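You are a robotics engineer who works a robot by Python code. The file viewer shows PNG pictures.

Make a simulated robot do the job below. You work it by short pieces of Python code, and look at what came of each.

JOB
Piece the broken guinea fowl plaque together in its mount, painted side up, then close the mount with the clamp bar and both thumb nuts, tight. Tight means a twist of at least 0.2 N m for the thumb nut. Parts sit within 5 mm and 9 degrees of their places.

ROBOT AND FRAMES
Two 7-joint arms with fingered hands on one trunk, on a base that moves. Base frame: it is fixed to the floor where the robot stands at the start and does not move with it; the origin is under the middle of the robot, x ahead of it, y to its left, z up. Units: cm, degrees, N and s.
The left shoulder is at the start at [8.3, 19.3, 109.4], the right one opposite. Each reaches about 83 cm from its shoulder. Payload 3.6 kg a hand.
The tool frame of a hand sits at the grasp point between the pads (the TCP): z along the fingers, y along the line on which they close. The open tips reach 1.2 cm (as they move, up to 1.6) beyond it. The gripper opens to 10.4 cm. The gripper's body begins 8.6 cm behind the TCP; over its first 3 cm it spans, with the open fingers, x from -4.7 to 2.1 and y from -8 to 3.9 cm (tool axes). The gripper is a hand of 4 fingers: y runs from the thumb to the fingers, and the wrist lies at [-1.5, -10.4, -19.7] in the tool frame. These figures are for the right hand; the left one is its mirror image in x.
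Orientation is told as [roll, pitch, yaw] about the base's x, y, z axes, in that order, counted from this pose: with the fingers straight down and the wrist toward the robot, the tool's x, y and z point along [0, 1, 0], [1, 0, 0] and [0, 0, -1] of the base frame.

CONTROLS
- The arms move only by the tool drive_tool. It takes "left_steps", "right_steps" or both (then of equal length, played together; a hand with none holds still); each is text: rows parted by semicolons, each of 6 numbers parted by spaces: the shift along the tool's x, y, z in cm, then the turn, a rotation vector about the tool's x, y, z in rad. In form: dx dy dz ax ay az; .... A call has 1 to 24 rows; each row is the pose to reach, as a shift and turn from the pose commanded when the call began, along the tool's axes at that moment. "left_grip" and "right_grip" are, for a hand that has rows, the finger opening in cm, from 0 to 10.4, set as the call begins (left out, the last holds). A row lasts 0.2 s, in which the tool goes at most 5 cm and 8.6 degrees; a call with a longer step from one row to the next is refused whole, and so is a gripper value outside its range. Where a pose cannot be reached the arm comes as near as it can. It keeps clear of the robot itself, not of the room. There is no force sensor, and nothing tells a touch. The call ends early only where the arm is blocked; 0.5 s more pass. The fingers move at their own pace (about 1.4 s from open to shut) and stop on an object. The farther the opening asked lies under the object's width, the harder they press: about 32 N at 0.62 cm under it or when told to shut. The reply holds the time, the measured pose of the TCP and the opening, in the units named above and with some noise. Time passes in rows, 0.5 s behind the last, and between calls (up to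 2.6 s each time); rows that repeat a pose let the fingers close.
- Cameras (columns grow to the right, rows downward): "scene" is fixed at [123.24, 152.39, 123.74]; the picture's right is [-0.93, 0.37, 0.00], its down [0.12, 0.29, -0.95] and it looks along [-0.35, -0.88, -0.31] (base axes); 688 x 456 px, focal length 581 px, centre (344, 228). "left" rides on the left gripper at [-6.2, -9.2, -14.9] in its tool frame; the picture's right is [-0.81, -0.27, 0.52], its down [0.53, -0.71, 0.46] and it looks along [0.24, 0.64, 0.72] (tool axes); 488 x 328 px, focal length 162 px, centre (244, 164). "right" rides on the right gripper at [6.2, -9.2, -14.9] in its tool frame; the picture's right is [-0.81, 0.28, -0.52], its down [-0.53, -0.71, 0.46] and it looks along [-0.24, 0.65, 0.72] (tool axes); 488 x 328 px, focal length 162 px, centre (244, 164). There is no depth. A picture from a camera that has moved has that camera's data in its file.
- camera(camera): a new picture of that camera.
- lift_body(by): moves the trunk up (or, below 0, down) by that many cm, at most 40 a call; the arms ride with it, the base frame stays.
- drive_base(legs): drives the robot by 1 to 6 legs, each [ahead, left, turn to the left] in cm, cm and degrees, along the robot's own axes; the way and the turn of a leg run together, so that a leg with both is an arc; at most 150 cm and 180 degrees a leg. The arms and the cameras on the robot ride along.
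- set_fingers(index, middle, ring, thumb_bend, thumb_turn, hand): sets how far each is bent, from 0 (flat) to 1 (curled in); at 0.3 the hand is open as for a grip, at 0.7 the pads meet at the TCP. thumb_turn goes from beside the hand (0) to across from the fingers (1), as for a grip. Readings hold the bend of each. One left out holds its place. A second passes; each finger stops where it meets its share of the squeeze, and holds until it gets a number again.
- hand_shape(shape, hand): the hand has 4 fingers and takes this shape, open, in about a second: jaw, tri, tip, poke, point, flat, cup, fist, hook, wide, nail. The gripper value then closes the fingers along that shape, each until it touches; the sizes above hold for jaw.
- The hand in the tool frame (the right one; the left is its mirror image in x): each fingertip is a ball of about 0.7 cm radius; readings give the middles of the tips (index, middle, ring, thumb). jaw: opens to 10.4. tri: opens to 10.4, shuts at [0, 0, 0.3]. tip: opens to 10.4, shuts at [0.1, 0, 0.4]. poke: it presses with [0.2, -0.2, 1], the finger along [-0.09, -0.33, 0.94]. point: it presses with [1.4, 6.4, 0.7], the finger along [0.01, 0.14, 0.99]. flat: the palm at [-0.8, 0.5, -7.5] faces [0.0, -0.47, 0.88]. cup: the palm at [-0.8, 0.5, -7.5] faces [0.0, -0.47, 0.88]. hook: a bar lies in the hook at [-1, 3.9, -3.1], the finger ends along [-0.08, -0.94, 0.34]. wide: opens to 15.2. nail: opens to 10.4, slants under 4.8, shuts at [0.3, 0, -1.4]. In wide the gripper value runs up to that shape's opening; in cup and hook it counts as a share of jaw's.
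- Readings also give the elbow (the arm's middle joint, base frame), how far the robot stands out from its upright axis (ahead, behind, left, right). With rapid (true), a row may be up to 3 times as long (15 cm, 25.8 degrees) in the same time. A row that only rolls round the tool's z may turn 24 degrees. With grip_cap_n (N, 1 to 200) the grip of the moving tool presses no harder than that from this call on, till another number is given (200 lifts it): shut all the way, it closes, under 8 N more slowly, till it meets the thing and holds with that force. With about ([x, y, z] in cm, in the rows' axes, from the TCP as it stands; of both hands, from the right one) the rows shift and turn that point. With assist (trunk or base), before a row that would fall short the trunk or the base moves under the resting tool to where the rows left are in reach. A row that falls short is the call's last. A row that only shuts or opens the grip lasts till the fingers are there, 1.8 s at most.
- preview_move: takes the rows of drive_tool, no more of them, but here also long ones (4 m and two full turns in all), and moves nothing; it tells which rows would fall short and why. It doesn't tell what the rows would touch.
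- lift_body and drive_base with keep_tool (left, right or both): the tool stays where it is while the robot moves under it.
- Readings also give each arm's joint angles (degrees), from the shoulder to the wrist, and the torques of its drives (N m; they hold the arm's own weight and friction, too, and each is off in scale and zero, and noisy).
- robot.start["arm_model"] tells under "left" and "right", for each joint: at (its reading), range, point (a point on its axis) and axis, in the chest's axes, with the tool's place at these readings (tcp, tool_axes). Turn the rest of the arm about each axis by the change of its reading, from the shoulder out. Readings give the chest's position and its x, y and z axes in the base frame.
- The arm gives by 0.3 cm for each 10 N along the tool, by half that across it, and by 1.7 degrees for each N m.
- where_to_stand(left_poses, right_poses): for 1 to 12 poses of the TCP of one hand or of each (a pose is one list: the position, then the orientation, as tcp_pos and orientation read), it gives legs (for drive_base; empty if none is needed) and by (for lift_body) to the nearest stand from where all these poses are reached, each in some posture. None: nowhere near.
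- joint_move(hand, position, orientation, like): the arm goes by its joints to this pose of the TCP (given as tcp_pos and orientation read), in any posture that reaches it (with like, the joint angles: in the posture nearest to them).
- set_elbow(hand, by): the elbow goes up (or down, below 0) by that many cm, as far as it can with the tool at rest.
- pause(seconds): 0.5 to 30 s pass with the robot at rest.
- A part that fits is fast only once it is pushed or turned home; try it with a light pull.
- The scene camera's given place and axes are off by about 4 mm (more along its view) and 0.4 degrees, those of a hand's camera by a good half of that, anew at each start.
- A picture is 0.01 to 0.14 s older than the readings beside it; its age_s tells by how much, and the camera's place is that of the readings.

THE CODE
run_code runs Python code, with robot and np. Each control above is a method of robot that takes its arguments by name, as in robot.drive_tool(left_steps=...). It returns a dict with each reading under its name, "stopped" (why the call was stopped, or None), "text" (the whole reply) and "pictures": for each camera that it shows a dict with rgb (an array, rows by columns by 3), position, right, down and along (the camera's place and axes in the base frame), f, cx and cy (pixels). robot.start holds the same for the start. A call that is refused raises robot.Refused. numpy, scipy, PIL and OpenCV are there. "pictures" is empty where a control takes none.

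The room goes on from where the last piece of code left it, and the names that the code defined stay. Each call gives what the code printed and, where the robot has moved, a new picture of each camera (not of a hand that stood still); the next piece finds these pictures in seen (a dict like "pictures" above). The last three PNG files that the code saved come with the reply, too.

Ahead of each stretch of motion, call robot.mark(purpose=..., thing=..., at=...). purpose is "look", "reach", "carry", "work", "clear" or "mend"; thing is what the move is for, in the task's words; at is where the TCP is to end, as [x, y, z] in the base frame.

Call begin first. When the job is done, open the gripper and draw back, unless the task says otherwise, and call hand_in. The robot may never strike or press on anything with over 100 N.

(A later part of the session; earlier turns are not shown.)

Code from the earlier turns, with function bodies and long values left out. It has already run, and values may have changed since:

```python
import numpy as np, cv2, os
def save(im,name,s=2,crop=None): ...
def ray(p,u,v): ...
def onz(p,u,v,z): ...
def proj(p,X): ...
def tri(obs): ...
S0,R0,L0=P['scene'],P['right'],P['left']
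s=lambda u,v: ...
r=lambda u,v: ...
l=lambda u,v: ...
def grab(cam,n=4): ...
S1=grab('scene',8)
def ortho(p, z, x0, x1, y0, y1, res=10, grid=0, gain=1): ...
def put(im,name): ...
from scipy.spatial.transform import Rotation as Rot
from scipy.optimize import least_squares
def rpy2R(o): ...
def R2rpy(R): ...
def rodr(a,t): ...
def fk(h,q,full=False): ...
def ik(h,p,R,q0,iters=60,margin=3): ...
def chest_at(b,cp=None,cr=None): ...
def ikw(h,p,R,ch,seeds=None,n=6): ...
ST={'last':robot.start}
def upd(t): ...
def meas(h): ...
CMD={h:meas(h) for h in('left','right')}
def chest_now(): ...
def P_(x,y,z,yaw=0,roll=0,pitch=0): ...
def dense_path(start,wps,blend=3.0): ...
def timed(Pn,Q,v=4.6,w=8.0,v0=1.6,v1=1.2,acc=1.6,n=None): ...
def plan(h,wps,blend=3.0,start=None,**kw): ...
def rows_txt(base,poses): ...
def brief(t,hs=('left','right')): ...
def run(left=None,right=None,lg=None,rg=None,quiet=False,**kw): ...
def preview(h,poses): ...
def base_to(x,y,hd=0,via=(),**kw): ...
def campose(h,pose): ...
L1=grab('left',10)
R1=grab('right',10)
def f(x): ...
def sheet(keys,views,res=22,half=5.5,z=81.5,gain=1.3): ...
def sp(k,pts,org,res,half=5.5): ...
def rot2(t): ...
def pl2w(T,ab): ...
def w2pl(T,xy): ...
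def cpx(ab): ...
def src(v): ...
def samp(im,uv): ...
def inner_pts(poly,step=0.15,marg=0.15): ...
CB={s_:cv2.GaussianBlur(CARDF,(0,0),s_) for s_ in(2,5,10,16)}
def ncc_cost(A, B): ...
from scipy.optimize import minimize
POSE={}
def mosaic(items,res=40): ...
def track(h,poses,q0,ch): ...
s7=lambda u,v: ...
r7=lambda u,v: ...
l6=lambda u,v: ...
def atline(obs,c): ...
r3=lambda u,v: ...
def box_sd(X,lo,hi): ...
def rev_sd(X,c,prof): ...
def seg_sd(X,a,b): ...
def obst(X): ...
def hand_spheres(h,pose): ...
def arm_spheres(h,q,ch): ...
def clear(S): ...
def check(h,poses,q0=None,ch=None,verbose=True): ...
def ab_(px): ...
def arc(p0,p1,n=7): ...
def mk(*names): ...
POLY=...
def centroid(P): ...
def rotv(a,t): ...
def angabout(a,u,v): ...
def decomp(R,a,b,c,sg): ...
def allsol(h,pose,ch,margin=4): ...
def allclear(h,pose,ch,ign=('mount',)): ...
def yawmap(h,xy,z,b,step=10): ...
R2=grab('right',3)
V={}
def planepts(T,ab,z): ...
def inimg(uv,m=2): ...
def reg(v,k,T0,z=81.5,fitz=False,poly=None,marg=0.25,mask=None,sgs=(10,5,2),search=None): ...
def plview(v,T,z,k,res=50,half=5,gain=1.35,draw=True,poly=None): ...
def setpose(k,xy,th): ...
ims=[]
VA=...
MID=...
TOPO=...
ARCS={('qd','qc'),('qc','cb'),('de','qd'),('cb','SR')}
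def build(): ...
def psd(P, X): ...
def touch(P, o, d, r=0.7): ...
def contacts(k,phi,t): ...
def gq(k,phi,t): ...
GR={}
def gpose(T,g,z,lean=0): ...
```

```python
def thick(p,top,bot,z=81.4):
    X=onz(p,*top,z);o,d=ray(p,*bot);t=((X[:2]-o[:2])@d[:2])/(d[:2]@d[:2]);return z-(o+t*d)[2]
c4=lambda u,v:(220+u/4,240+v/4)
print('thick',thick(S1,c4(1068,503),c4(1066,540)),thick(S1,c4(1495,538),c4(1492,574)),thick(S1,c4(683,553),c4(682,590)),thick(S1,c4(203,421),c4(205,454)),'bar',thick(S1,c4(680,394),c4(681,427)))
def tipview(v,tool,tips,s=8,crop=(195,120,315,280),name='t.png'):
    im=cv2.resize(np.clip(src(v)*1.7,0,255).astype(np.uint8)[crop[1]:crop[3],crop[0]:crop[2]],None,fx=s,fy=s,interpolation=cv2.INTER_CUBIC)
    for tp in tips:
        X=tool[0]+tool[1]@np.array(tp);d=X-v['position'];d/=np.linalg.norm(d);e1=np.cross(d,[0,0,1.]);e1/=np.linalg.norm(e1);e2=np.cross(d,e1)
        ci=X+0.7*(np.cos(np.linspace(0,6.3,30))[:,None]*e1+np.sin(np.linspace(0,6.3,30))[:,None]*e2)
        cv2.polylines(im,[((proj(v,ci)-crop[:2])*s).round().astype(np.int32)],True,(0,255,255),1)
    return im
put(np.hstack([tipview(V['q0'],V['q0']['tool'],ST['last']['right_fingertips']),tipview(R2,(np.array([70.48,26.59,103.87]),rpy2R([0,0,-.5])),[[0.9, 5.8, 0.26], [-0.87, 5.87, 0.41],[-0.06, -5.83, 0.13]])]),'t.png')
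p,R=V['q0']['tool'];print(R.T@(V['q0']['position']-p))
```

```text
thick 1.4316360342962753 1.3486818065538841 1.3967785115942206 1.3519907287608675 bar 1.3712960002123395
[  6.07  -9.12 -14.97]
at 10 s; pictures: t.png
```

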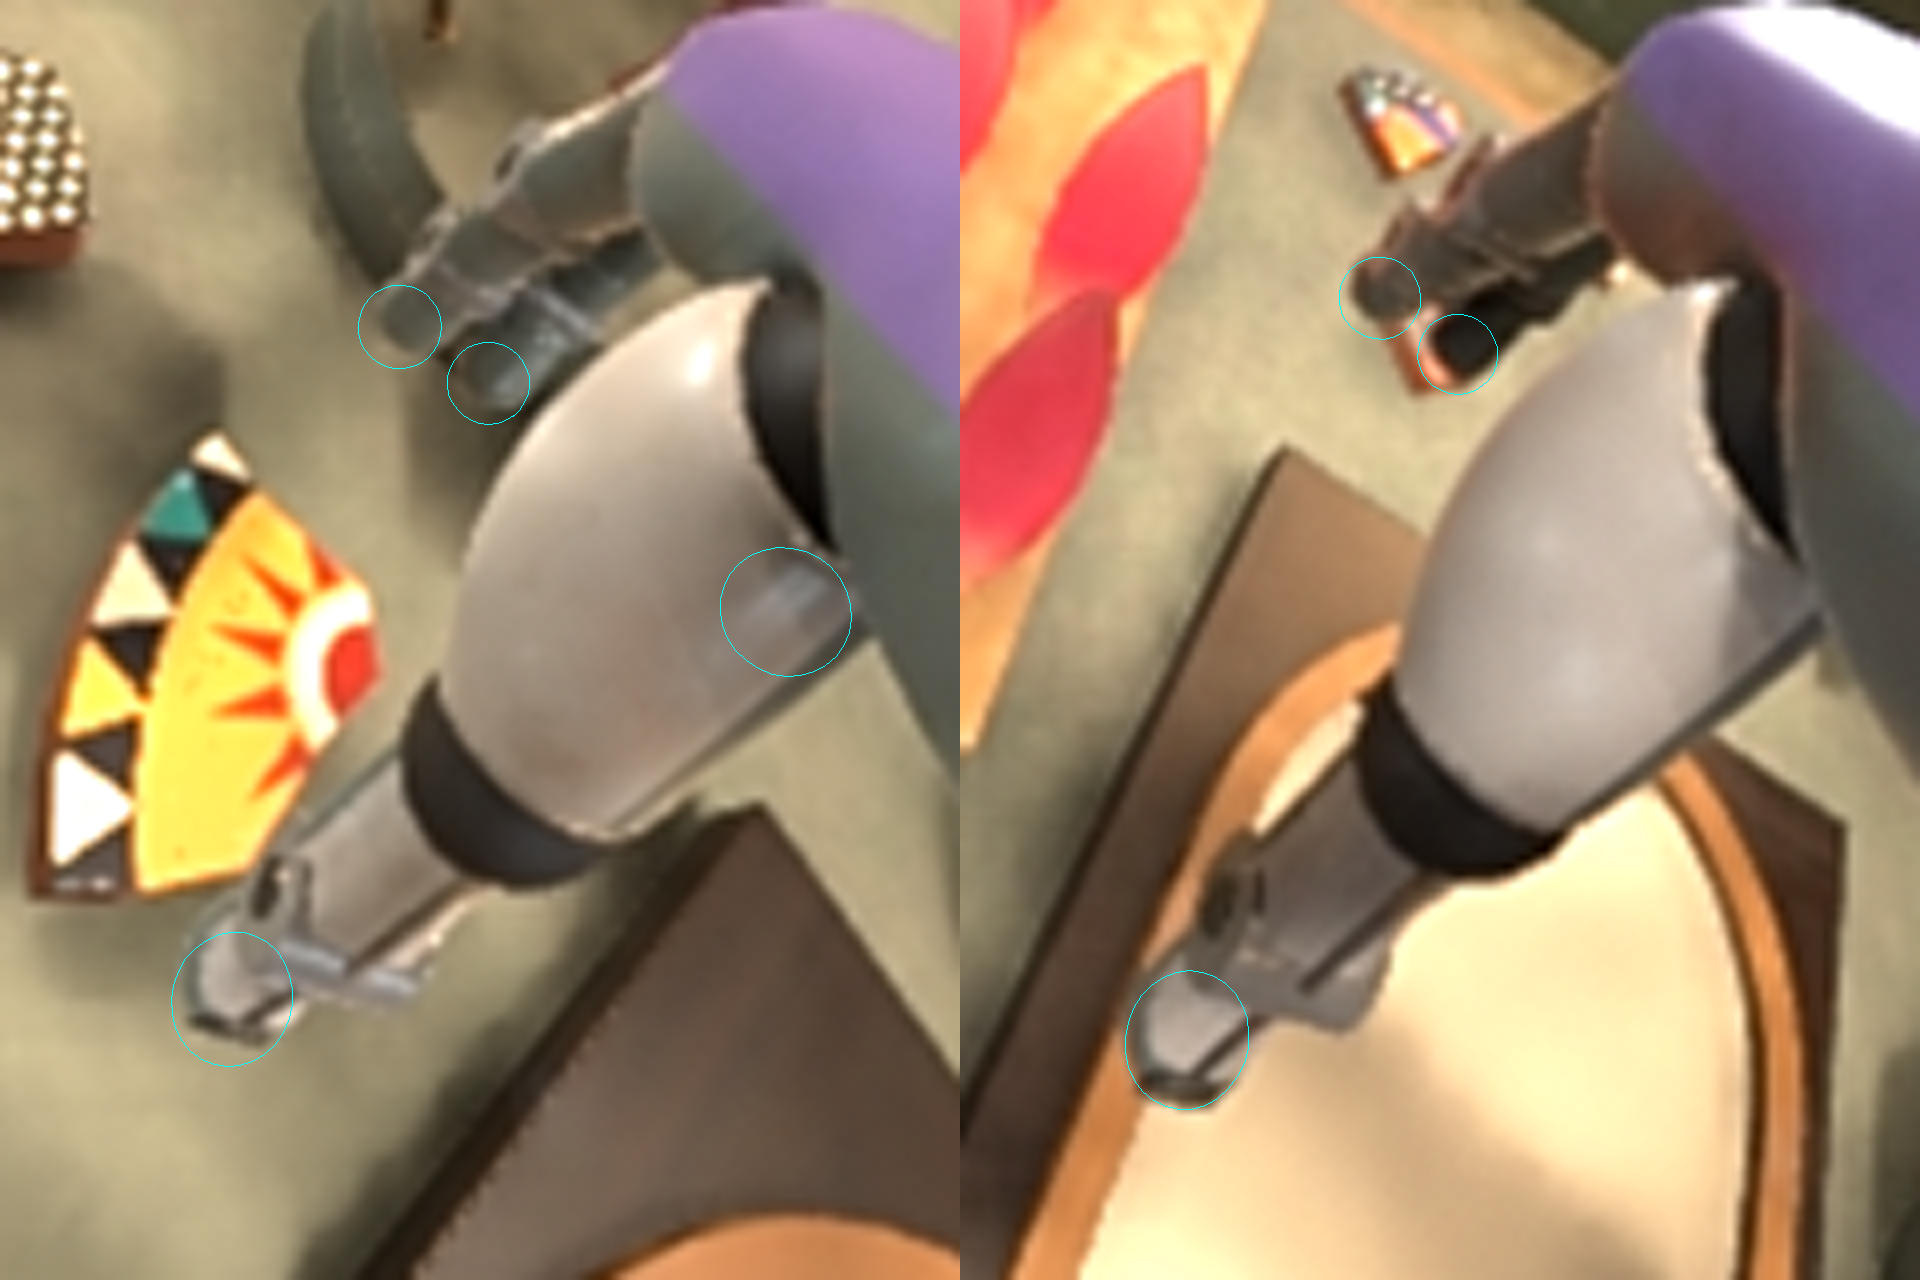

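```python
ZT=81.4
T,x,c=reg(V['q0'],'q',POSE['q'],z=ZT);POSE['q']=T
g=gq('q',-25,-0.6);print(g['ang'],g['w'],g['tips'])
gp=gpose(T,g,81.7,10);pre=(gp[0]-gp[1][:,2]*2.8,gp[1])
pl=plan('right',[pre]);check('right',pl);print(preview('right',pl))
run(right=pl,rg=7.0);print(ST['last']['right_fingertips'])
def look(name,h='right',n=5):
    v=grab(h,n);v['tool']=meas(h);v['tips']=np.array(ST['last'][h+'_fingertips']);v['h']=h;V[name]=v;return v
v=look('q1')
put(ortho(v,ZT,88,114,-10,24,25,5,1.4),'o1.png')
put(tipview(v,v['tool'],v['tips']),'t.png')
```

```text
[16. 24. 14.] 5.434439677999187 [[18.39  1.71]
 [24.69 -0.24]
 [24.49 -2.11]]
check right rows 10 ikerr 0.0 minclear (3.9, 'B', 1) row 9 end (3.9, 'B', 1) q [ 111.   37.  -74.   47. -119.   54. -170.] elbow [ 58.   1. 105.]
every row is in reach
right fingertips at the last pose, as now bent (base frame): [[102.1, 1.1, 84.0], [102.1, -0.7, 84.4], [96.2, -1.1, 90.4], [91.6, 0.4, 84.3]]
right [97.04, 0.33, 84.57] [-9.9, -0.3, -0.9] open 6.88 elbow [57.39, 1.63, 105.25] q [110.7, 37.8, -74.9, 47.2, -118.5, 53.9, -169.2] err [ 0.13 -0.01  0.11]
t 12.2 base [23.83, 37.89, -0.6] chest [30.19, 37.72, 110.97] stopped None
[[0.94, 4.19, 0.41], [-0.98, 4.2, 0.44], [-2.48, -0.72, -5.52], [-0.08, -4.35, 0.27]]
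at 12 s; pictures: scene, right, o1.png, t.png
```

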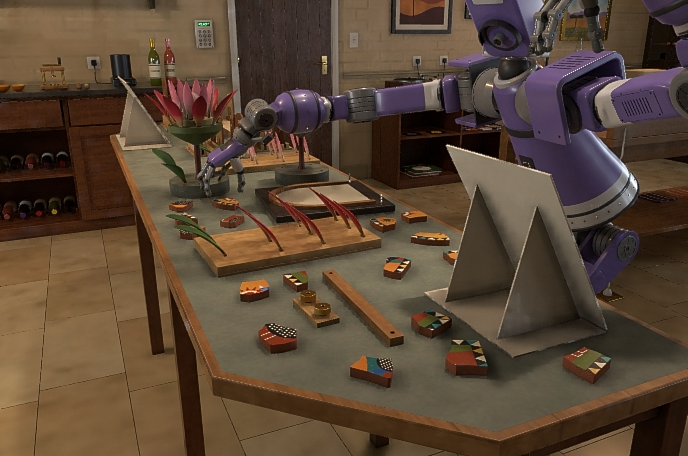

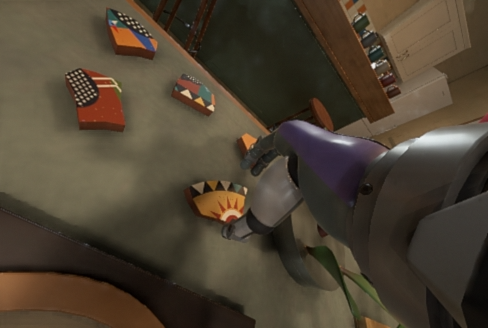

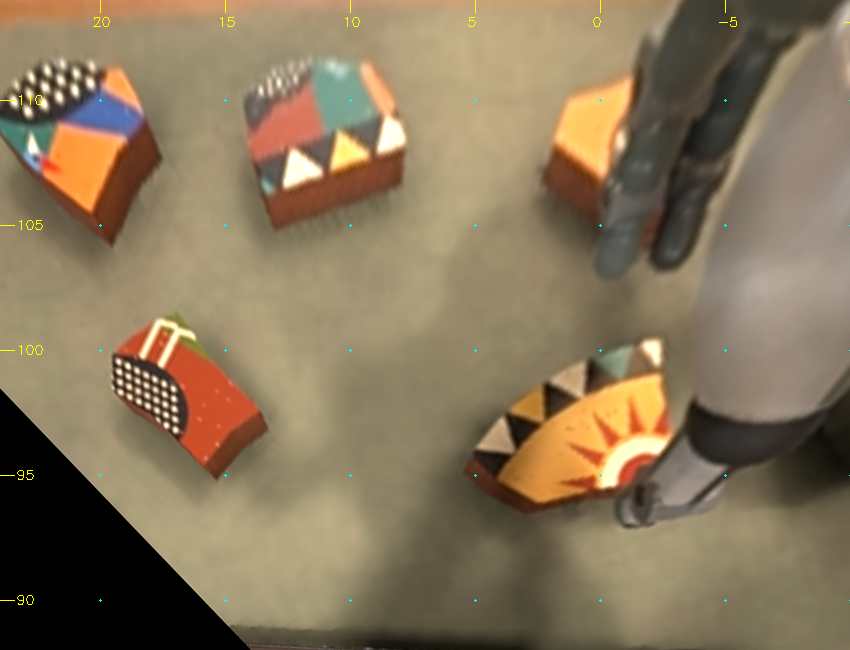

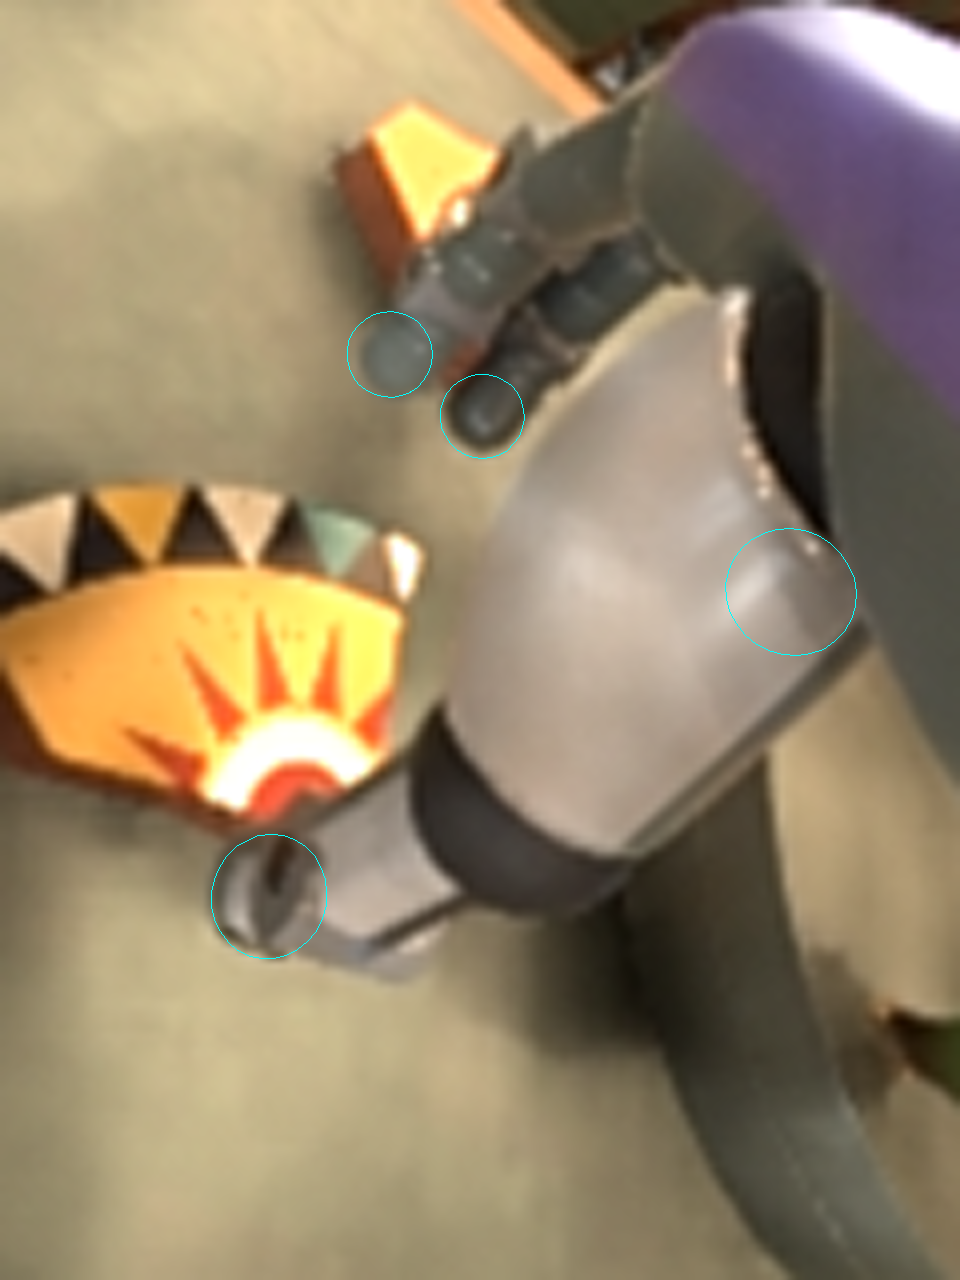

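```python
def handmask(v):
    # polygon of the right hand's body plus capsules for the fingers
    m=np.zeros((328,488),np.uint8)
    cv2.fillPoly(m,[np.array([(488,122),(436,128),(392,146),(345,130),(296,118),(277,123),(272,138),(275,158),(260,175),(249,204),(243,214),(250,232),(270,236),(300,205),(305,206),(325,232),(350,246),(356,282),(384,328),(488,328)],np.int32)],1)
    tool=v['tool']
    for i,tp in enumerate(v['tips']):
        if i==2: continue
        uv=proj(v,tool[0]+tool[1]@np.array(tp));base={0:(272,142),1:(280,152),3:(258,220)}[i]
        cv2.line(m,tuple(np.round(uv).astype(int).tolist()),base,1,22 if i==3 else 15)
    return cv2.dilate(m,np.ones((3,3),np.uint8))
v=V['q1'];hm=handmask(v)
for k in 'qnp':
    for z in(81.0,81.4,81.8):
        a=reg(V['q0'],k,POSE[k],z=z,sgs=(5,2));b=reg(v,k,POSE[k],z=z,sgs=(5,2),mask=hm);print(k,z,a[1],b[1],(a[1]-b[1])[:3],round(a[2],3),round(b[2],3))
    print(reg(v,k,POSE[k],z=81.4,sgs=(5,2),mask=hm,fitz=True)[1:])
T,x,c=reg(v,'m',POSE['m'],z=ZT,search=(.9,15));print('m',x,c);POSE['m']=T
Tp=reg(v,'p',POSE['p'],z=ZT)[0];POSE['p']=Tp
put(np.hstack([plview(v,T,ZT,'m',70,4.5),plview(v,Tp,ZT,'p',70,4.5)]),'o1.png')
```

```text
q 81.0 [96.61  0.24 24.33 81.  ] [97.2   0.47 25.02 81.  ] [-0.58 -0.23 -0.69] 0.046 0.236
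q 81.4 [96.63  0.45 24.16 81.4 ] [96.97  0.66 24.91 81.4 ] [-0.34 -0.2  -0.75] 0.042 0.237
q 81.8 [96.65  0.67 24.07 81.8 ] [96.75  0.85 24.82 81.8 ] [-0.09 -0.17 -0.75] 0.051 0.254
(array([97.09,  0.55, 24.97, 81.19]), np.float64(0.23547351360321045))
n 81.0 [109.12  11.06 -70.07  81.  ] [109.66  11.34 -70.15  81.  ] [-0.54 -0.28  0.08] 0.025 0.024
n 81.4 [108.9   11.09 -69.77  81.4 ] [109.15  11.3  -69.89  81.4 ] [-0.25 -0.21  0.12] 0.025 0.022
n 81.8 [108.69  11.13 -69.34  81.8 ] [108.65  11.26 -69.45  81.8 ] [ 0.04 -0.13  0.11] 0.035 0.037
(array([109.32,  11.32, -70.  ,  81.27]), np.float64(0.021075308322906494))
p 81.0 [ 98.26  16.6  153.45  81.  ] [ 98.76  16.92 153.27  81.  ] [-0.5  -0.32  0.19] 0.085 0.094
p 81.4 [ 98.22  16.51 153.18  81.4 ] [ 98.48  16.71 152.95  81.4 ] [-0.26 -0.2   0.23] 0.085 0.098
p 81.8 [ 98.18  16.42 152.67  81.8 ] [ 98.2   16.51 152.61  81.8 ] [-0.02 -0.09  0.07] 0.088 0.11
(array([ 98.66,  16.85, 153.09,  81.13]), np.float64(0.09558868408203125))
m [108.95  21.16 -95.68  81.4 ] 0.0508388876914978
at 12 s; pictures: o1.png
```

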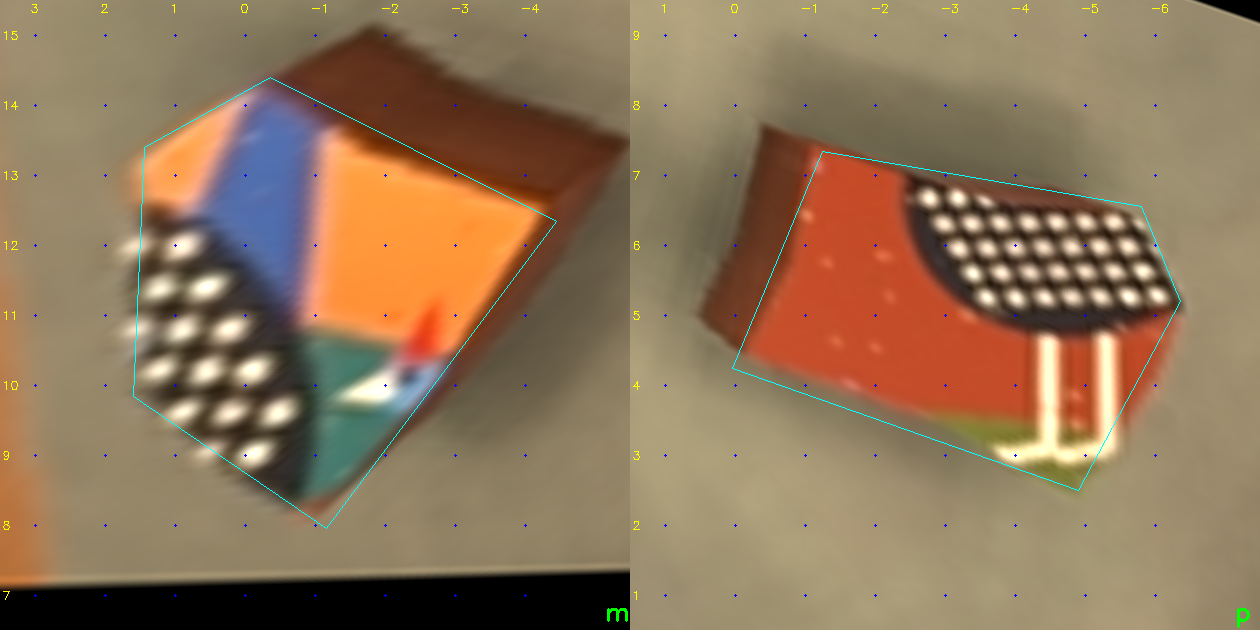

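```python
def reg(v,k,T0,z=81.4,fitz=False,poly=None,marg=0.2,mask=None,sgs=(10,2),search=None,sc=1.0):
    poly=POLY[k] if poly is None else poly
    st=0.08;lo=poly.min(0);hi=poly.max(0);GG=np.stack(np.meshgrid(np.arange(lo[0],hi[0],st),np.arange(lo[1],hi[1],st),indexing='ij'),-1);sh=GG.shape[:2];G=GG.reshape(-1,2)
    c=centroid(poly);im=np.sqrt(np.maximum(src(v),0)+4)
    def pts(y,G_): return np.c_[((G_-c)*sc)@rot2(y[2]).T+y[:2],np.full(len(G_),y[3])]
    x=np.r_[pl2w(T0,c),T0[2],z]
    ins=psd(poly,G)[0]<-marg
    ppc=np.sqrt(abs(np.linalg.det(proj(v,pts(x,c+np.array([[1,0],[0,1.]])))-proj(v,pts(x,c[None])))))
    for sg in sgs:
        uv=proj(v,pts(x,G));keep=ins&(inimg(uv,3) if im.shape[1]==488 else True)
        if mask is not None: keep&=samp(mask.astype(np.float32),uv)[:,0]<0.1
        if keep.sum()<200: return T0,x,9
        M=keep.reshape(sh).astype(np.float32)[...,None];hs=(0.7 if sg<=2 else 1.5)/st
        Mb=cv2.GaussianBlur(M,(0,0),hs,borderType=cv2.BORDER_CONSTANT)[...,None]+1e-6
        def hp(A):
            A=A.reshape(*sh,3);return ((A-cv2.GaussianBlur(A*M,(0,0),hs,borderType=cv2.BORDER_CONSTANT)/Mb)*M)
        ref=hp(np.sqrt(samp(CB[sg],cpx(G))+4));ref/=np.sqrt((ref**2).sum())
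        sim=np.sqrt(max((sg/40)**2+0.12**2-(0.7/ppc)**2,1e-4))*ppc
        imb=cv2.GaussianBlur(im,(0,0),sim) if sim>.3 else im
        n=4 if(fitz and sg==sgs[-1]) else 3
        def cost(y):
            y=np.r_[y,x[n:]];A=hp(samp(imb,proj(v,pts(y,G))-.5));return 1-float((A*ref).sum(dtype=np.float64)/np.sqrt((A*A).sum(dtype=np.float64)+1e-9))
        if search and sg==sgs[0]:
            d,a=search
            c_=[(cost(x[:3]+[dx,dy,da]),dx,dy,da) for dx in np.arange(-d,d+.01,.3) for dy in np.arange(-d,d+.01,.3) for da in np.arange(-a,a+.01,5)];x[:3]+=min(c_)[1:]
        r_=minimize(cost,x[:n],method='Nelder-Mead',options=dict(initial_simplex=x[:n]+np.r_[np.zeros((1,n)),np.diag([.12,.12,2,.3][:n])],xatol=.005,fatol=1e-5))
        x[:n]=r_.x
    return np.r_[x[:2]-rot2(x[2])@c,x[2]],x,r_.fun
V.update(S1=S1,R0=R0,L0=L0,R1=R1,L1=L1)
CAMOF=dict(S1='scene',R0='right',L0='left',R1='right',L1='left',L2='left',q0='right',q1='right')
OBS=[]
def addobs(vn,keys,mask=None,z=81.4,tag=''):
    v=V[vn]
    for k in keys:
        T,x,c=reg(v,k,POSE[k],z=z,fitz=True,mask=mask);cc=centroid(POLY[k]);ab=cc+np.array([[1.5,0],[-1.5,0],[0,1.5],[0,-1.5]])
        OBS.append((vn,k+tag,ab-cc,proj(v,planepts(T,ab,x[3])),c));print(vn,k,x,round(c,3))
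for vn,ks in [('S1','hijklfgecb'),('R0','ab'),('L0','ab'),('R1','bcef'),('L2','cdef'),('q0','qnop')]: addobs(vn,ks)
addobs('q1','qnmp',hm)
```

```text
S1 h [ 103.36   76.56 -160.29   81.4 ] 0.167
S1 i [ 93.64  90.03 -14.74  81.42] 0.233
S1 j [80.37 91.8  66.2  81.44] 0.041
S1 k [ 79.83  80.89 -65.5   81.41] 0.067
S1 l [ 65.6   99.53 -66.15  81.42] 0.063
S1 f [  94.25   57.27 -172.39   81.41] 0.081
S1 g [102.83  58.29  20.92  81.42] 0.073
S1 e [74.2  57.84 46.82 81.42] 0.133
S1 c [59.6  45.95 96.41 81.42] 0.155
S1 b [64.53 31.99 86.39 81.41] 0.283
R0 a [55.88 30.41 14.59 81.36] 0.031
R0 b [65.25 32.85 86.38 81.34] 0.078
L0 a [56.07 30.57 14.34 81.36] 0.1
L0 b [65.49 33.   86.3  81.29] 0.171
R1 b [65.38 32.66 86.96 81.13] 0.016
R1 c [60.41 46.45 96.64 81.52] 0.027
R1 e [74.89 58.37 47.   81.16] 0.027
R1 f [  94.61   57.48 -169.98   81.33] 0.08
L2 c [60.47 46.5  96.25 80.76] 0.043
L2 d [  59.76   59.36 -175.02   81.01] 0.041
L2 e [75.11 58.33 46.82 80.77] 0.098
L2 f [  94.54   57.71 -170.49   81.35] 0.156
q0 q [96.63  0.38 24.19 81.25] 0.016
q0 n [108.9   11.08 -70.    81.4 ] 0.028
q0 o [108.37  -1.89  44.6   81.28] 0.097
q0 p [ 98.25  16.63 153.35  80.93] 0.088
q1 q [96.97  0.63 24.55 81.36] 0.049
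q1 n [109.26  11.3  -70.05  81.31] 0.035
q1 m [109.03  21.21 -95.46  81.34] 0.109
q1 p [ 98.55  16.77 153.01  81.3 ] 0.123
at 12 s; pictures: none, as the robot has not moved
```

```python
import inspect
def reg(v,k,T0,z=81.4,fitz=False,poly=None,marg=0.2,mask=None,sgs=(10,2),search=None):
    poly=POLY[k] if poly is None else poly
    st=0.08;lo=poly.min(0);hi=poly.max(0);GG=np.stack(np.meshgrid(np.arange(lo[0],hi[0],st),np.arange(lo[1],hi[1],st),indexing='ij'),-1);sh=GG.shape[:2];G=GG.reshape(-1,2)
    c=centroid(poly);im=np.sqrt(np.maximum(src(v),0)+4);cp=np.array(v['position'])
    def xy(y): return cp[:2]+(y[:2]-cp[:2])*(cp[2]-y[3])/(cp[2]-z)
    def pts(y,G_): return np.c_[((G_-c)*SC[0])@rot2(y[2]).T+xy(y),np.full(len(G_),y[3])]
    x=np.r_[pl2w(T0,c),T0[2],z]
    ins=psd(poly,G)[0]<-marg
    ppc=np.sqrt(abs(np.linalg.det(proj(v,pts(x,c+np.array([[1,0],[0,1.]])))-proj(v,pts(x,c[None])))))
    for sg in sgs:
        uv=proj(v,pts(x,G));keep=ins&(inimg(uv,3) if im.shape[1]==488 else True)
        if mask is not None: keep&=samp(mask.astype(np.float32),uv)[:,0]<0.1
        if keep.sum()<200: return T0,x,9
        M=keep.reshape(sh).astype(np.float32)[...,None];hs=(0.7 if sg<=2 else 1.5)/st
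        Mb=cv2.GaussianBlur(M,(0,0),hs,borderType=cv2.BORDER_CONSTANT)[...,None]+1e-6
        def hp(A):
            A=A.reshape(*sh,3);return ((A-cv2.GaussianBlur(A*M,(0,0),hs,borderType=cv2.BORDER_CONSTANT)/Mb)*M)
        ref=hp(np.sqrt(samp(CB[sg],cpx(G))+4));ref/=np.sqrt((ref**2).sum())
        sim=np.sqrt(max((sg/40)**2+0.12**2-(0.7/ppc)**2,1e-4))*ppc
        imb=cv2.GaussianBlur(im,(0,0),sim) if sim>.3 else im
        n=4 if(fitz and sg==sgs[-1]) else 3
        def cost(y):
            y=np.r_[y,x[n:]];A=hp(samp(imb,proj(v,pts(y,G))-.5));return 1-float((A*ref).sum(dtype=np.float64)/np.sqrt((A*A).sum(dtype=np.float64)+1e-9))
        if search and sg==sgs[0]:
            d,a=search
            c_=[(cost(x[:3]+[dx,dy,da]),dx,dy,da) for dx in np.arange(-d,d+.01,.3) for dy in np.arange(-d,d+.01,.3) for da in np.arange(-a,a+.01,5)];x[:3]+=min(c_)[1:]
        r_=minimize(cost,x[:n],method='Nelder-Mead',options=dict(initial_simplex=x[:n]+np.r_[np.zeros((1,n)),np.diag([.12,.12,2,.6][:n])],xatol=.005,fatol=1e-5))
        x[:n]=r_.x
    x[:2]=xy(x)
    return np.r_[x[:2]-rot2(x[2])@c,x[2]],x,r_.fun
SC=[1.0]
OBS=[]
def addobs(vn,keys,mask=None,z=81.4,tag='',T0=None,verbose=True):
    v=V[vn]
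    for k in keys:
        T,x,c=reg(v,k,POSE[k] if T0 is None else T0[k],z=z,fitz=True,mask=mask);cc=centroid(POLY[k]);ab=cc+np.array([[1.5,0],[-1.5,0],[0,1.5],[0,-1.5]])
        W=np.c_[((ab-cc)*SC[0])@rot2(x[2]).T+x[:2],np.full(4,x[3])]
        OBS.append((vn,k+tag,ab-cc,proj(v,W),c))
        if verbose: print(vn,k,x,round(c,3),'scale',round((v['position'][2]-z)/(v['position'][2]-x[3]),3))
for vn,ks in [('S1','hijklfgec'),('R0','ab'),('L0','ab'),('R1','bcef'),('L2','cdef'),('q0','qnop')]: addobs(vn,ks)
addobs('q1','qnmp',hm)
```

```text
S1 h [ 103.29   76.33 -160.23   81.28] 0.167 scale 0.997
S1 i [ 93.94  90.65 -14.35  81.84] 0.23 scale 1.01
S1 j [80.88 92.51 66.16 81.93] 0.039 scale 1.013
S1 k [ 79.94  81.07 -65.41  81.51] 0.067 scale 1.003
S1 l [ 65.65  99.58 -66.14  81.45] 0.063 scale 1.001
S1 f [  95.09   60.11 -171.98   82.68] 0.071 scale 1.031
S1 g [102.83  58.33  20.88  81.43] 0.073 scale 1.001
S1 e [74.53 58.48 46.92 81.7 ] 0.132 scale 1.007
S1 c [59.89 46.42 96.51 81.6 ] 0.155 scale 1.005
R0 a [56.06 30.74 14.71 81.  ] 0.031 scale 0.989
R0 b [65.36 33.   86.49 81.2 ] 0.078 scale 0.995
L0 a [55.81 30.55 14.4  81.81] 0.1 scale 1.009
L0 b [66.15 33.1  86.47 80.44] 0.169 scale 0.979
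R1 b [65.38 32.66 86.99 81.09] 0.016 scale 0.992
R1 c [60.41 46.47 96.64 81.47] 0.027 scale 1.002
R1 e [74.93 58.45 46.99 81.04] 0.027 scale 0.991
R1 f [  95.06   57.81 -170.17   80.84] 0.078 scale 0.985
L2 c [60.47 46.5  96.28 80.76] 0.043 scale 0.989
L2 d [  59.76   59.36 -175.03   81.02] 0.041 scale 0.993
L2 e [75.15 58.31 46.79 80.69] 0.098 scale 0.987
L2 f [  96.31   57.12 -170.94   79.24] 0.148 scale 0.962
q0 q [96.63  0.38 24.14 81.25] 0.016 scale 0.993
q0 n [108.91  11.08 -70.04  81.39] 0.028 scale 0.999
q0 o [108.41  -1.94  44.79  81.19] 0.096 scale 0.99
q0 p [ 98.25  16.62 153.46  80.94] 0.088 scale 0.979
q1 q [96.98  0.61 24.49 81.34] 0.049 scale 0.996
q1 n [109.26  11.3  -70.04  81.31] 0.035 scale 0.995
q1 m [109.4   21.43 -95.77  81.05] 0.102 scale 0.98
q1 p [ 98.69  16.87 153.18  81.1 ] 0.121 scale 0.983
at 12 s; pictures: none, as the robot has not moved
```

```python
def corr(v,c6):
    C=np.array([v['right'],v['down'],v['along']]).T;U_,_,Vt=np.linalg.svd(C);C=U_@Vt
    q=dict(v);q['position']=np.array(v['position'])+C@c6[:3];C2=C@Rot.from_rotvec(np.radians(c6[3:6])).as_matrix()
    q['right'],q['down'],q['along']=C2.T;return q
PTS=[] # (view,name,uv)
for nm,ob in dict(NL=[('S1',s(885,435)),('R0',r(202,320)),('L0',l6(475,966))],NR=[('S1',s(770,362)),('R0',r(562,547)),('L0',l6(1120,620))],FL=[('S1',s7(995,1058)),('R0',r(495,193)),('L0',l6(256,640))],FR=[('S1',s7(840,872)),('R0',r7(243,725)),('L0',l6(664,364))]).items():
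    for vn,o in ob: PTS.append((vn,nm,np.array(o[1:])))
TIPO=[('q1',V['q1']['tool'][0]+V['q1']['tool'][1]@V['q1']['tips'][i],np.array(uv)/8+[195,120]) for i,uv in[(0,(393,358)),(1,(482,414)),(3,(270,896))]]
def bundle(verbose=True):
    cams=['scene','left','right'];vns=sorted({o[0] for o in OBS}|{o[0] for o in PTS});ks=sorted({o[1] for o in OBS});pn=sorted({o[1] for o in PTS})
    zs=sorted({ZGRP.get(k,'t') for k in ks})
    x0=[np.zeros(18),np.zeros(6*len(vns))]
    sp0=[]
    for k in ks:
        o=[o for o in OBS if o[1]==k][0];W=np.array([onz(V[o[0]],*u,ZG0[ZGRP.get(k,'t')]) for u in o[3]]);d=W[0]-W[1];sp0+=[*W.mean(0)[:2],np.degrees(np.arctan2(d[1],d[0]))]
    x0+=[sp0,np.concatenate([tri([(V[o[0]],*o[2]) for o in PTS if o[1]==n])[0] for n in pn]),[ZG0[z] for z in zs],[1.0]];ix=np.cumsum([0]+[len(a) for a in x0]);x0=np.concatenate(x0)
    def un(x): return [x[a:b] for a,b in zip(ix[:-1],ix[1:])]
    def f(x,det=False):
        cc,vv,sp_,pp,zz,sc=un(x);cc=cc.reshape(3,6);vv=vv.reshape(-1,6);sp_=sp_.reshape(-1,3);pp=pp.reshape(-1,3)
        Vc={n:corr(V[n],cc[cams.index(CAMOF[n])]+vv[i]) for i,n in enumerate(vns)};R=[];D=[]
        for vn,k,ab,uv,c in OBS:
            T=sp_[ks.index(k)];e=proj(Vc[vn],np.c_[ab*sc@rot2(T[2]).T+T[:2],np.full(4,zz[zs.index(ZGRP.get(k,'t'))])])-uv;R.append(e.ravel()/(0.35+3*c));D.append((vn,k,e.mean(0)))
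        for vn,n,uv in PTS: e=proj(Vc[vn],pp[pn.index(n)])-uv;R.append(e/.6);D.append((vn,n,e))
        for vn,X,uv in TIPO: e=proj(Vc[vn],X)-uv;R.append(e/.6);D.append((vn,'tip',e))
        R+= [cc[0]/[.4,.4,.8,.4,.4,.4],cc[1]/[.22,.22,.35,.22,.22,.22],cc[2]/[.22,.22,.35,.22,.22,.22],(sc-1)/.01]
        for i,n in enumerate(vns): R.append(vv[i]/(1e-3 if CAMOF[n]=='scene' else np.array([.05,.05,.05,.08,.08,.08])))
        return D if det else np.concatenate(R)
    so=least_squares(f,x0,loss='soft_l1',x_scale='jac');cc,vv,sp_,pp,zz,sc=un(so.x);sd=un(np.sqrt(np.diag(np.linalg.inv(so.jac.T@so.jac))))
    if verbose:
        print('cams',cc.reshape(3,6),'\nsd',sd[0].reshape(3,6));print('z',dict(zip(zs,zz)),sd[4],'scale',sc*1000,sd[5]*1000,'cost',so.cost,len(so.fun));print(dict(zip(pn,pp.reshape(-1,3))))
        print([(a,b,e.round(1).tolist()) for a,b,e in f(so.x,True) if np.abs(e).max()>.5])
    return dict(zip(cams,cc.reshape(3,6))),dict(zip(ks,sp_.reshape(-1,3))),dict(zip(zs,zz))
ZGRP={};ZG0={'t':81.4,'m':83.4}
CAL,SP,ZZ=bundle();print(SP)
```

```text
cams [[-0.1   0.    0.51 -0.02  0.04  0.2 ]
 [ 0.04  0.02 -0.11  0.01  0.06 -0.03]
 [-0.06 -0.04 -0.29 -0.06 -0.04  0.11]] 
sd [[0.31 0.3  0.54 0.15 0.14 0.18]
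 [0.17 0.16 0.22 0.16 0.17 0.15]
 [0.09 0.09 0.16 0.15 0.15 0.13]]
z {'t': np.float64(81.63436527658176)} [0.13] scale [991.9] [5.95] cost 8.750320183723717 323
{'FL': array([87.95, 21.12, 82.24]), 'FR': array([86.53, -7.25, 82.03]), 'NL': array([57.05, 22.85, 82.15]), 'NR': array([55.55, -5.3 , 82.18])}
[('R0', 'NR', [0.6, 0.0]), ('q1', 'tip', [0.5, -0.9])]
{'a': array([55.77, 30.49, 14.58]), 'b': array([65.12, 32.9 , 86.75]), 'c': array([60.2 , 46.73, 96.49]), 'd': array([  59.55,   59.37, -175.04]), 'e': array([74.62, 58.43, 46.87]), 'f': array([  94.36,   57.62, -171.26]), 'g': array([102.88,  58.59,  20.73]), 'h': array([ 103.45,   76.76, -160.4 ]), 'i': array([ 93.87,  90.16, -14.51]), 'j': array([80.76, 91.97, 66.  ]), 'k': array([ 80.23,  81.22, -65.57]), 'l': array([ 66.24,  99.74, -66.29]), 'm': array([108.81,  21.27, -95.9 ]), 'n': array([108.98,  11.4 , -70.14]), 'o': array([108.36,  -1.46,  44.69]), 'p': array([ 98.34,  16.84, 153.31]), 'q': array([96.74,  0.82, 24.2 ])}
at 12 s; pictures: none, as the robot has not moved
```

```python
ZT=81.62;ZM=82.17;SC[0]=0.993
for k,x in SP.items(): setpose(k,x[:2],x[2])
def cv_(v): return corr(v,CAL[v.get('h','right')])
T=POSE['q'];gp=gpose(T,g,81.5,10)
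pl=plan('right',[gp],v=1.6,v1=.6);print(len(pl),preview('right',pl))
run(right=pl)
def grip(val,h='right',cap=None,**kw):
    a={h:[CMD[h]],('lg' if h=='left' else 'rg'):val}
    if cap: kw['grip_cap_n']=cap
    t=run(**a,**kw);print('tips',ST['last'][h+'_fingertips']);return t
grip(0,cap=14)
v=look('q2');put(tipview(v,v['tool'],v['tips'],6,(160,120,320,280)),'t.png')
```

```text
3 every row is in reach
right fingertips at the last pose, as now bent (base frame): [[101.2, 1.0, 81.1], [101.2, -0.8, 81.4], [96.3, -1.3, 87.5], [92.7, 0.2, 81.3]]
right [97.03, 0.06, 81.56] [-9.8, -0.3, -1.0] open 6.88 elbow [57.66, 2.1, 103.79] q [108.2, 36.2, -75.1, 43.8, -118.4, 50.3, -170.0] err [ 0.03 -0.15  0.06]
t 13.2 base [23.82, 37.89, -0.6] chest [30.19, 37.72, 110.97] stopped None
right [97.03, 0.08, 81.58] [-9.8, -0.3, -1.0] open 5.16 elbow [57.66, 2.1, 103.79] q [108.2, 36.2, -75.1, 43.8, -118.4, 50.3, -170.0] err [ 0.03 -0.13  0.08]
t 14.5 base [23.83, 37.89, -0.6] chest [30.18, 37.72, 110.97] stopped None
tips [[0.88, 2.68, 0.36], [-0.73, 3.42, 0.4], [-2.48, -0.72, -5.52], [-0.03, -3.69, 0.31]]
at 15 s; pictures: scene, right, t.png
```

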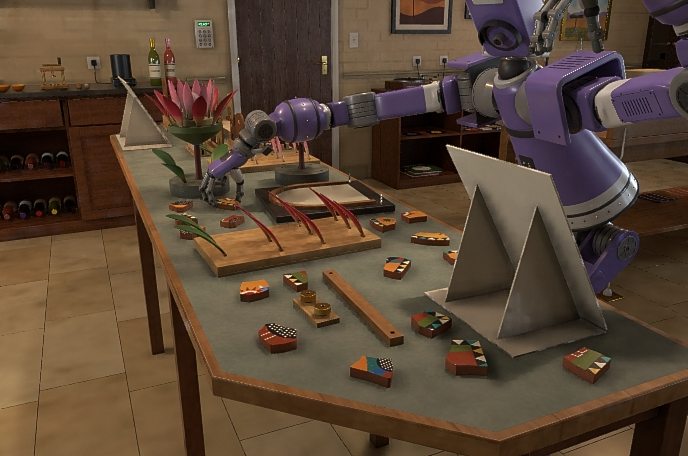

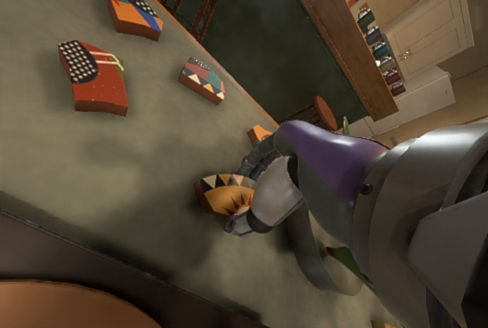

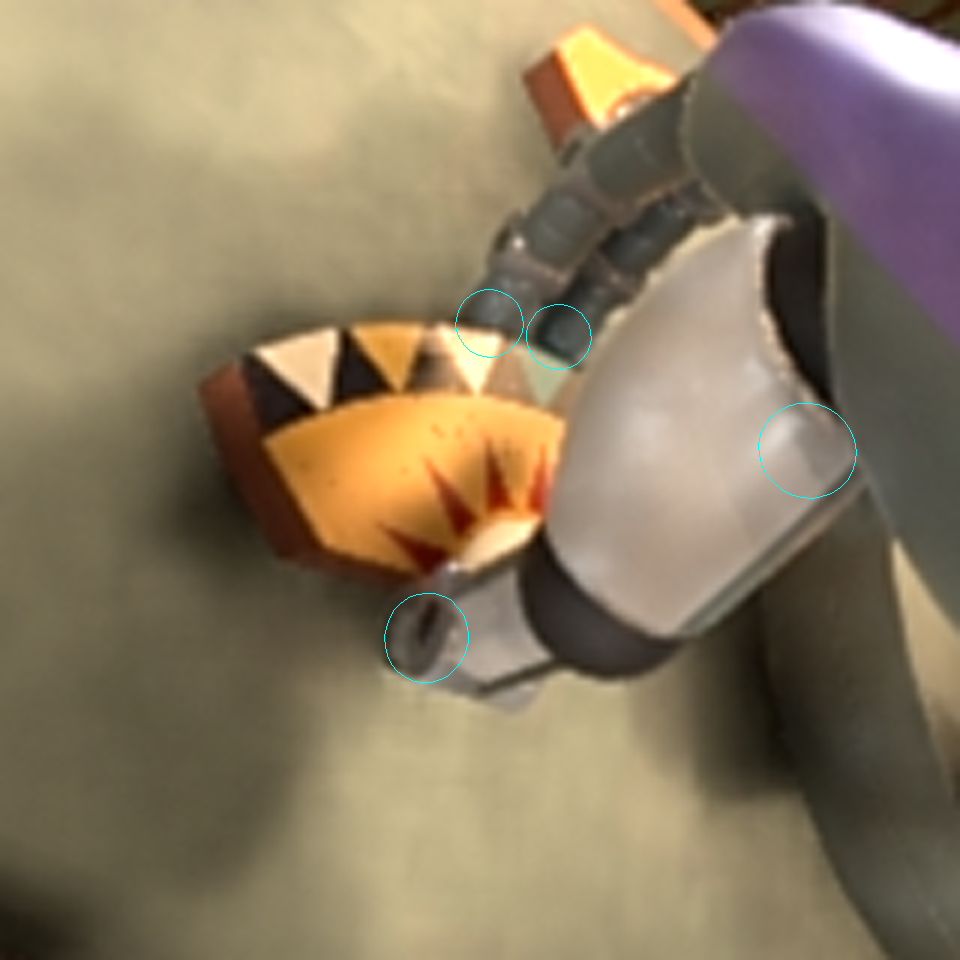

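```python
vq=cv_(V['q2']);T,x,c=reg(vq,'q',POSE['q'],z=ZT,mask=handmask(V['q2']));print(x,c,SP['q'])
R2['tool']=(np.array([70.48,26.59,103.87]),rpy2R([0,0,-.5]));R2['tips']=np.array([[0.9, 5.8, 0.26], [-0.87, 5.87, 0.41],[0,0,0],[-0.06, -5.83, 0.13]]);V['R2']=R2;CAMOF['R2']='right'
def mview(v,T,z,res=30,a0=-7,a1=29,b0=-17,b1=17,gain=1.3,polys=(),grid=True):
    a=a1-np.arange(int((a1-a0)*res))/res;b=b1-np.arange(int((b1-b0)*res))/res;A,Bb=np.meshgrid(a,b,indexing='ij')
    W=planepts(T,np.c_[A.ravel(),Bb.ravel()],z);uv=(proj(v,W)-.5);uv[((W-v['position'])@v['along'])<.5]=-99;uv=uv.reshape(*A.shape,2).astype(np.float32)
    im=np.clip(cv2.remap(src(v),uv[...,0],uv[...,1],cv2.INTER_CUBIC)*gain,0,255).astype(np.uint8)
    tp=lambda ab:np.round(np.stack([(b1-ab[...,1])*res,(a1-ab[...,0])*res],-1)*16).astype(np.int32)
    for P_2 in polys: cv2.polylines(im,[tp(np.asarray(P_2))],True,(0,255,255),1,cv2.LINE_AA,4)
    if grid:
        for aa in range(int(np.ceil(a0)),int(a1)):
            if aa%2==0: cv2.putText(im,str(aa),(2,int((a1-aa)*res)+4),0,.4,(255,255,0),1)
        for bb in range(int(np.ceil(b0)),int(b1)):
            if bb%2==0: cv2.putText(im,str(bb),(int((b1-bb)*res)-5,12),0,.4,(255,255,0),1)
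    return im
def outline(R_,a0=0,n=40): t=np.linspace(np.pi/2,-np.pi/2,n);return np.r_[[[a0,R_]],np.c_[13.5+R_*np.cos(t),R_*np.sin(t)],[[a0,-R_]]]
MOUNT=np.array([60.8,8.53,-3.15])
put(np.hstack([mview(corr(R2,CAL['right']),MOUNT,ZM,26,polys=[outline(10.5)]),mview(corr(L0,CAL['left']),MOUNT,ZM,26,polys=[outline(10.5)],gain=1.1)]),'o1.png')
put(np.hstack([mview(corr(V['q0'],CAL['right']),MOUNT,ZM,40,8,29,-16,5,polys=[outline(10.5)]),mview(corr(R0,CAL['right']),MOUNT,ZM,840/36+1e-6,polys=[outline(10.5)],gain=1.1)]),'o2.png')
```

```text
[96.48  0.88 24.1  81.62] 0.15171274519433153 [96.74  0.82 24.2 ]
at 15 s; pictures: o1.png, o2.png
```

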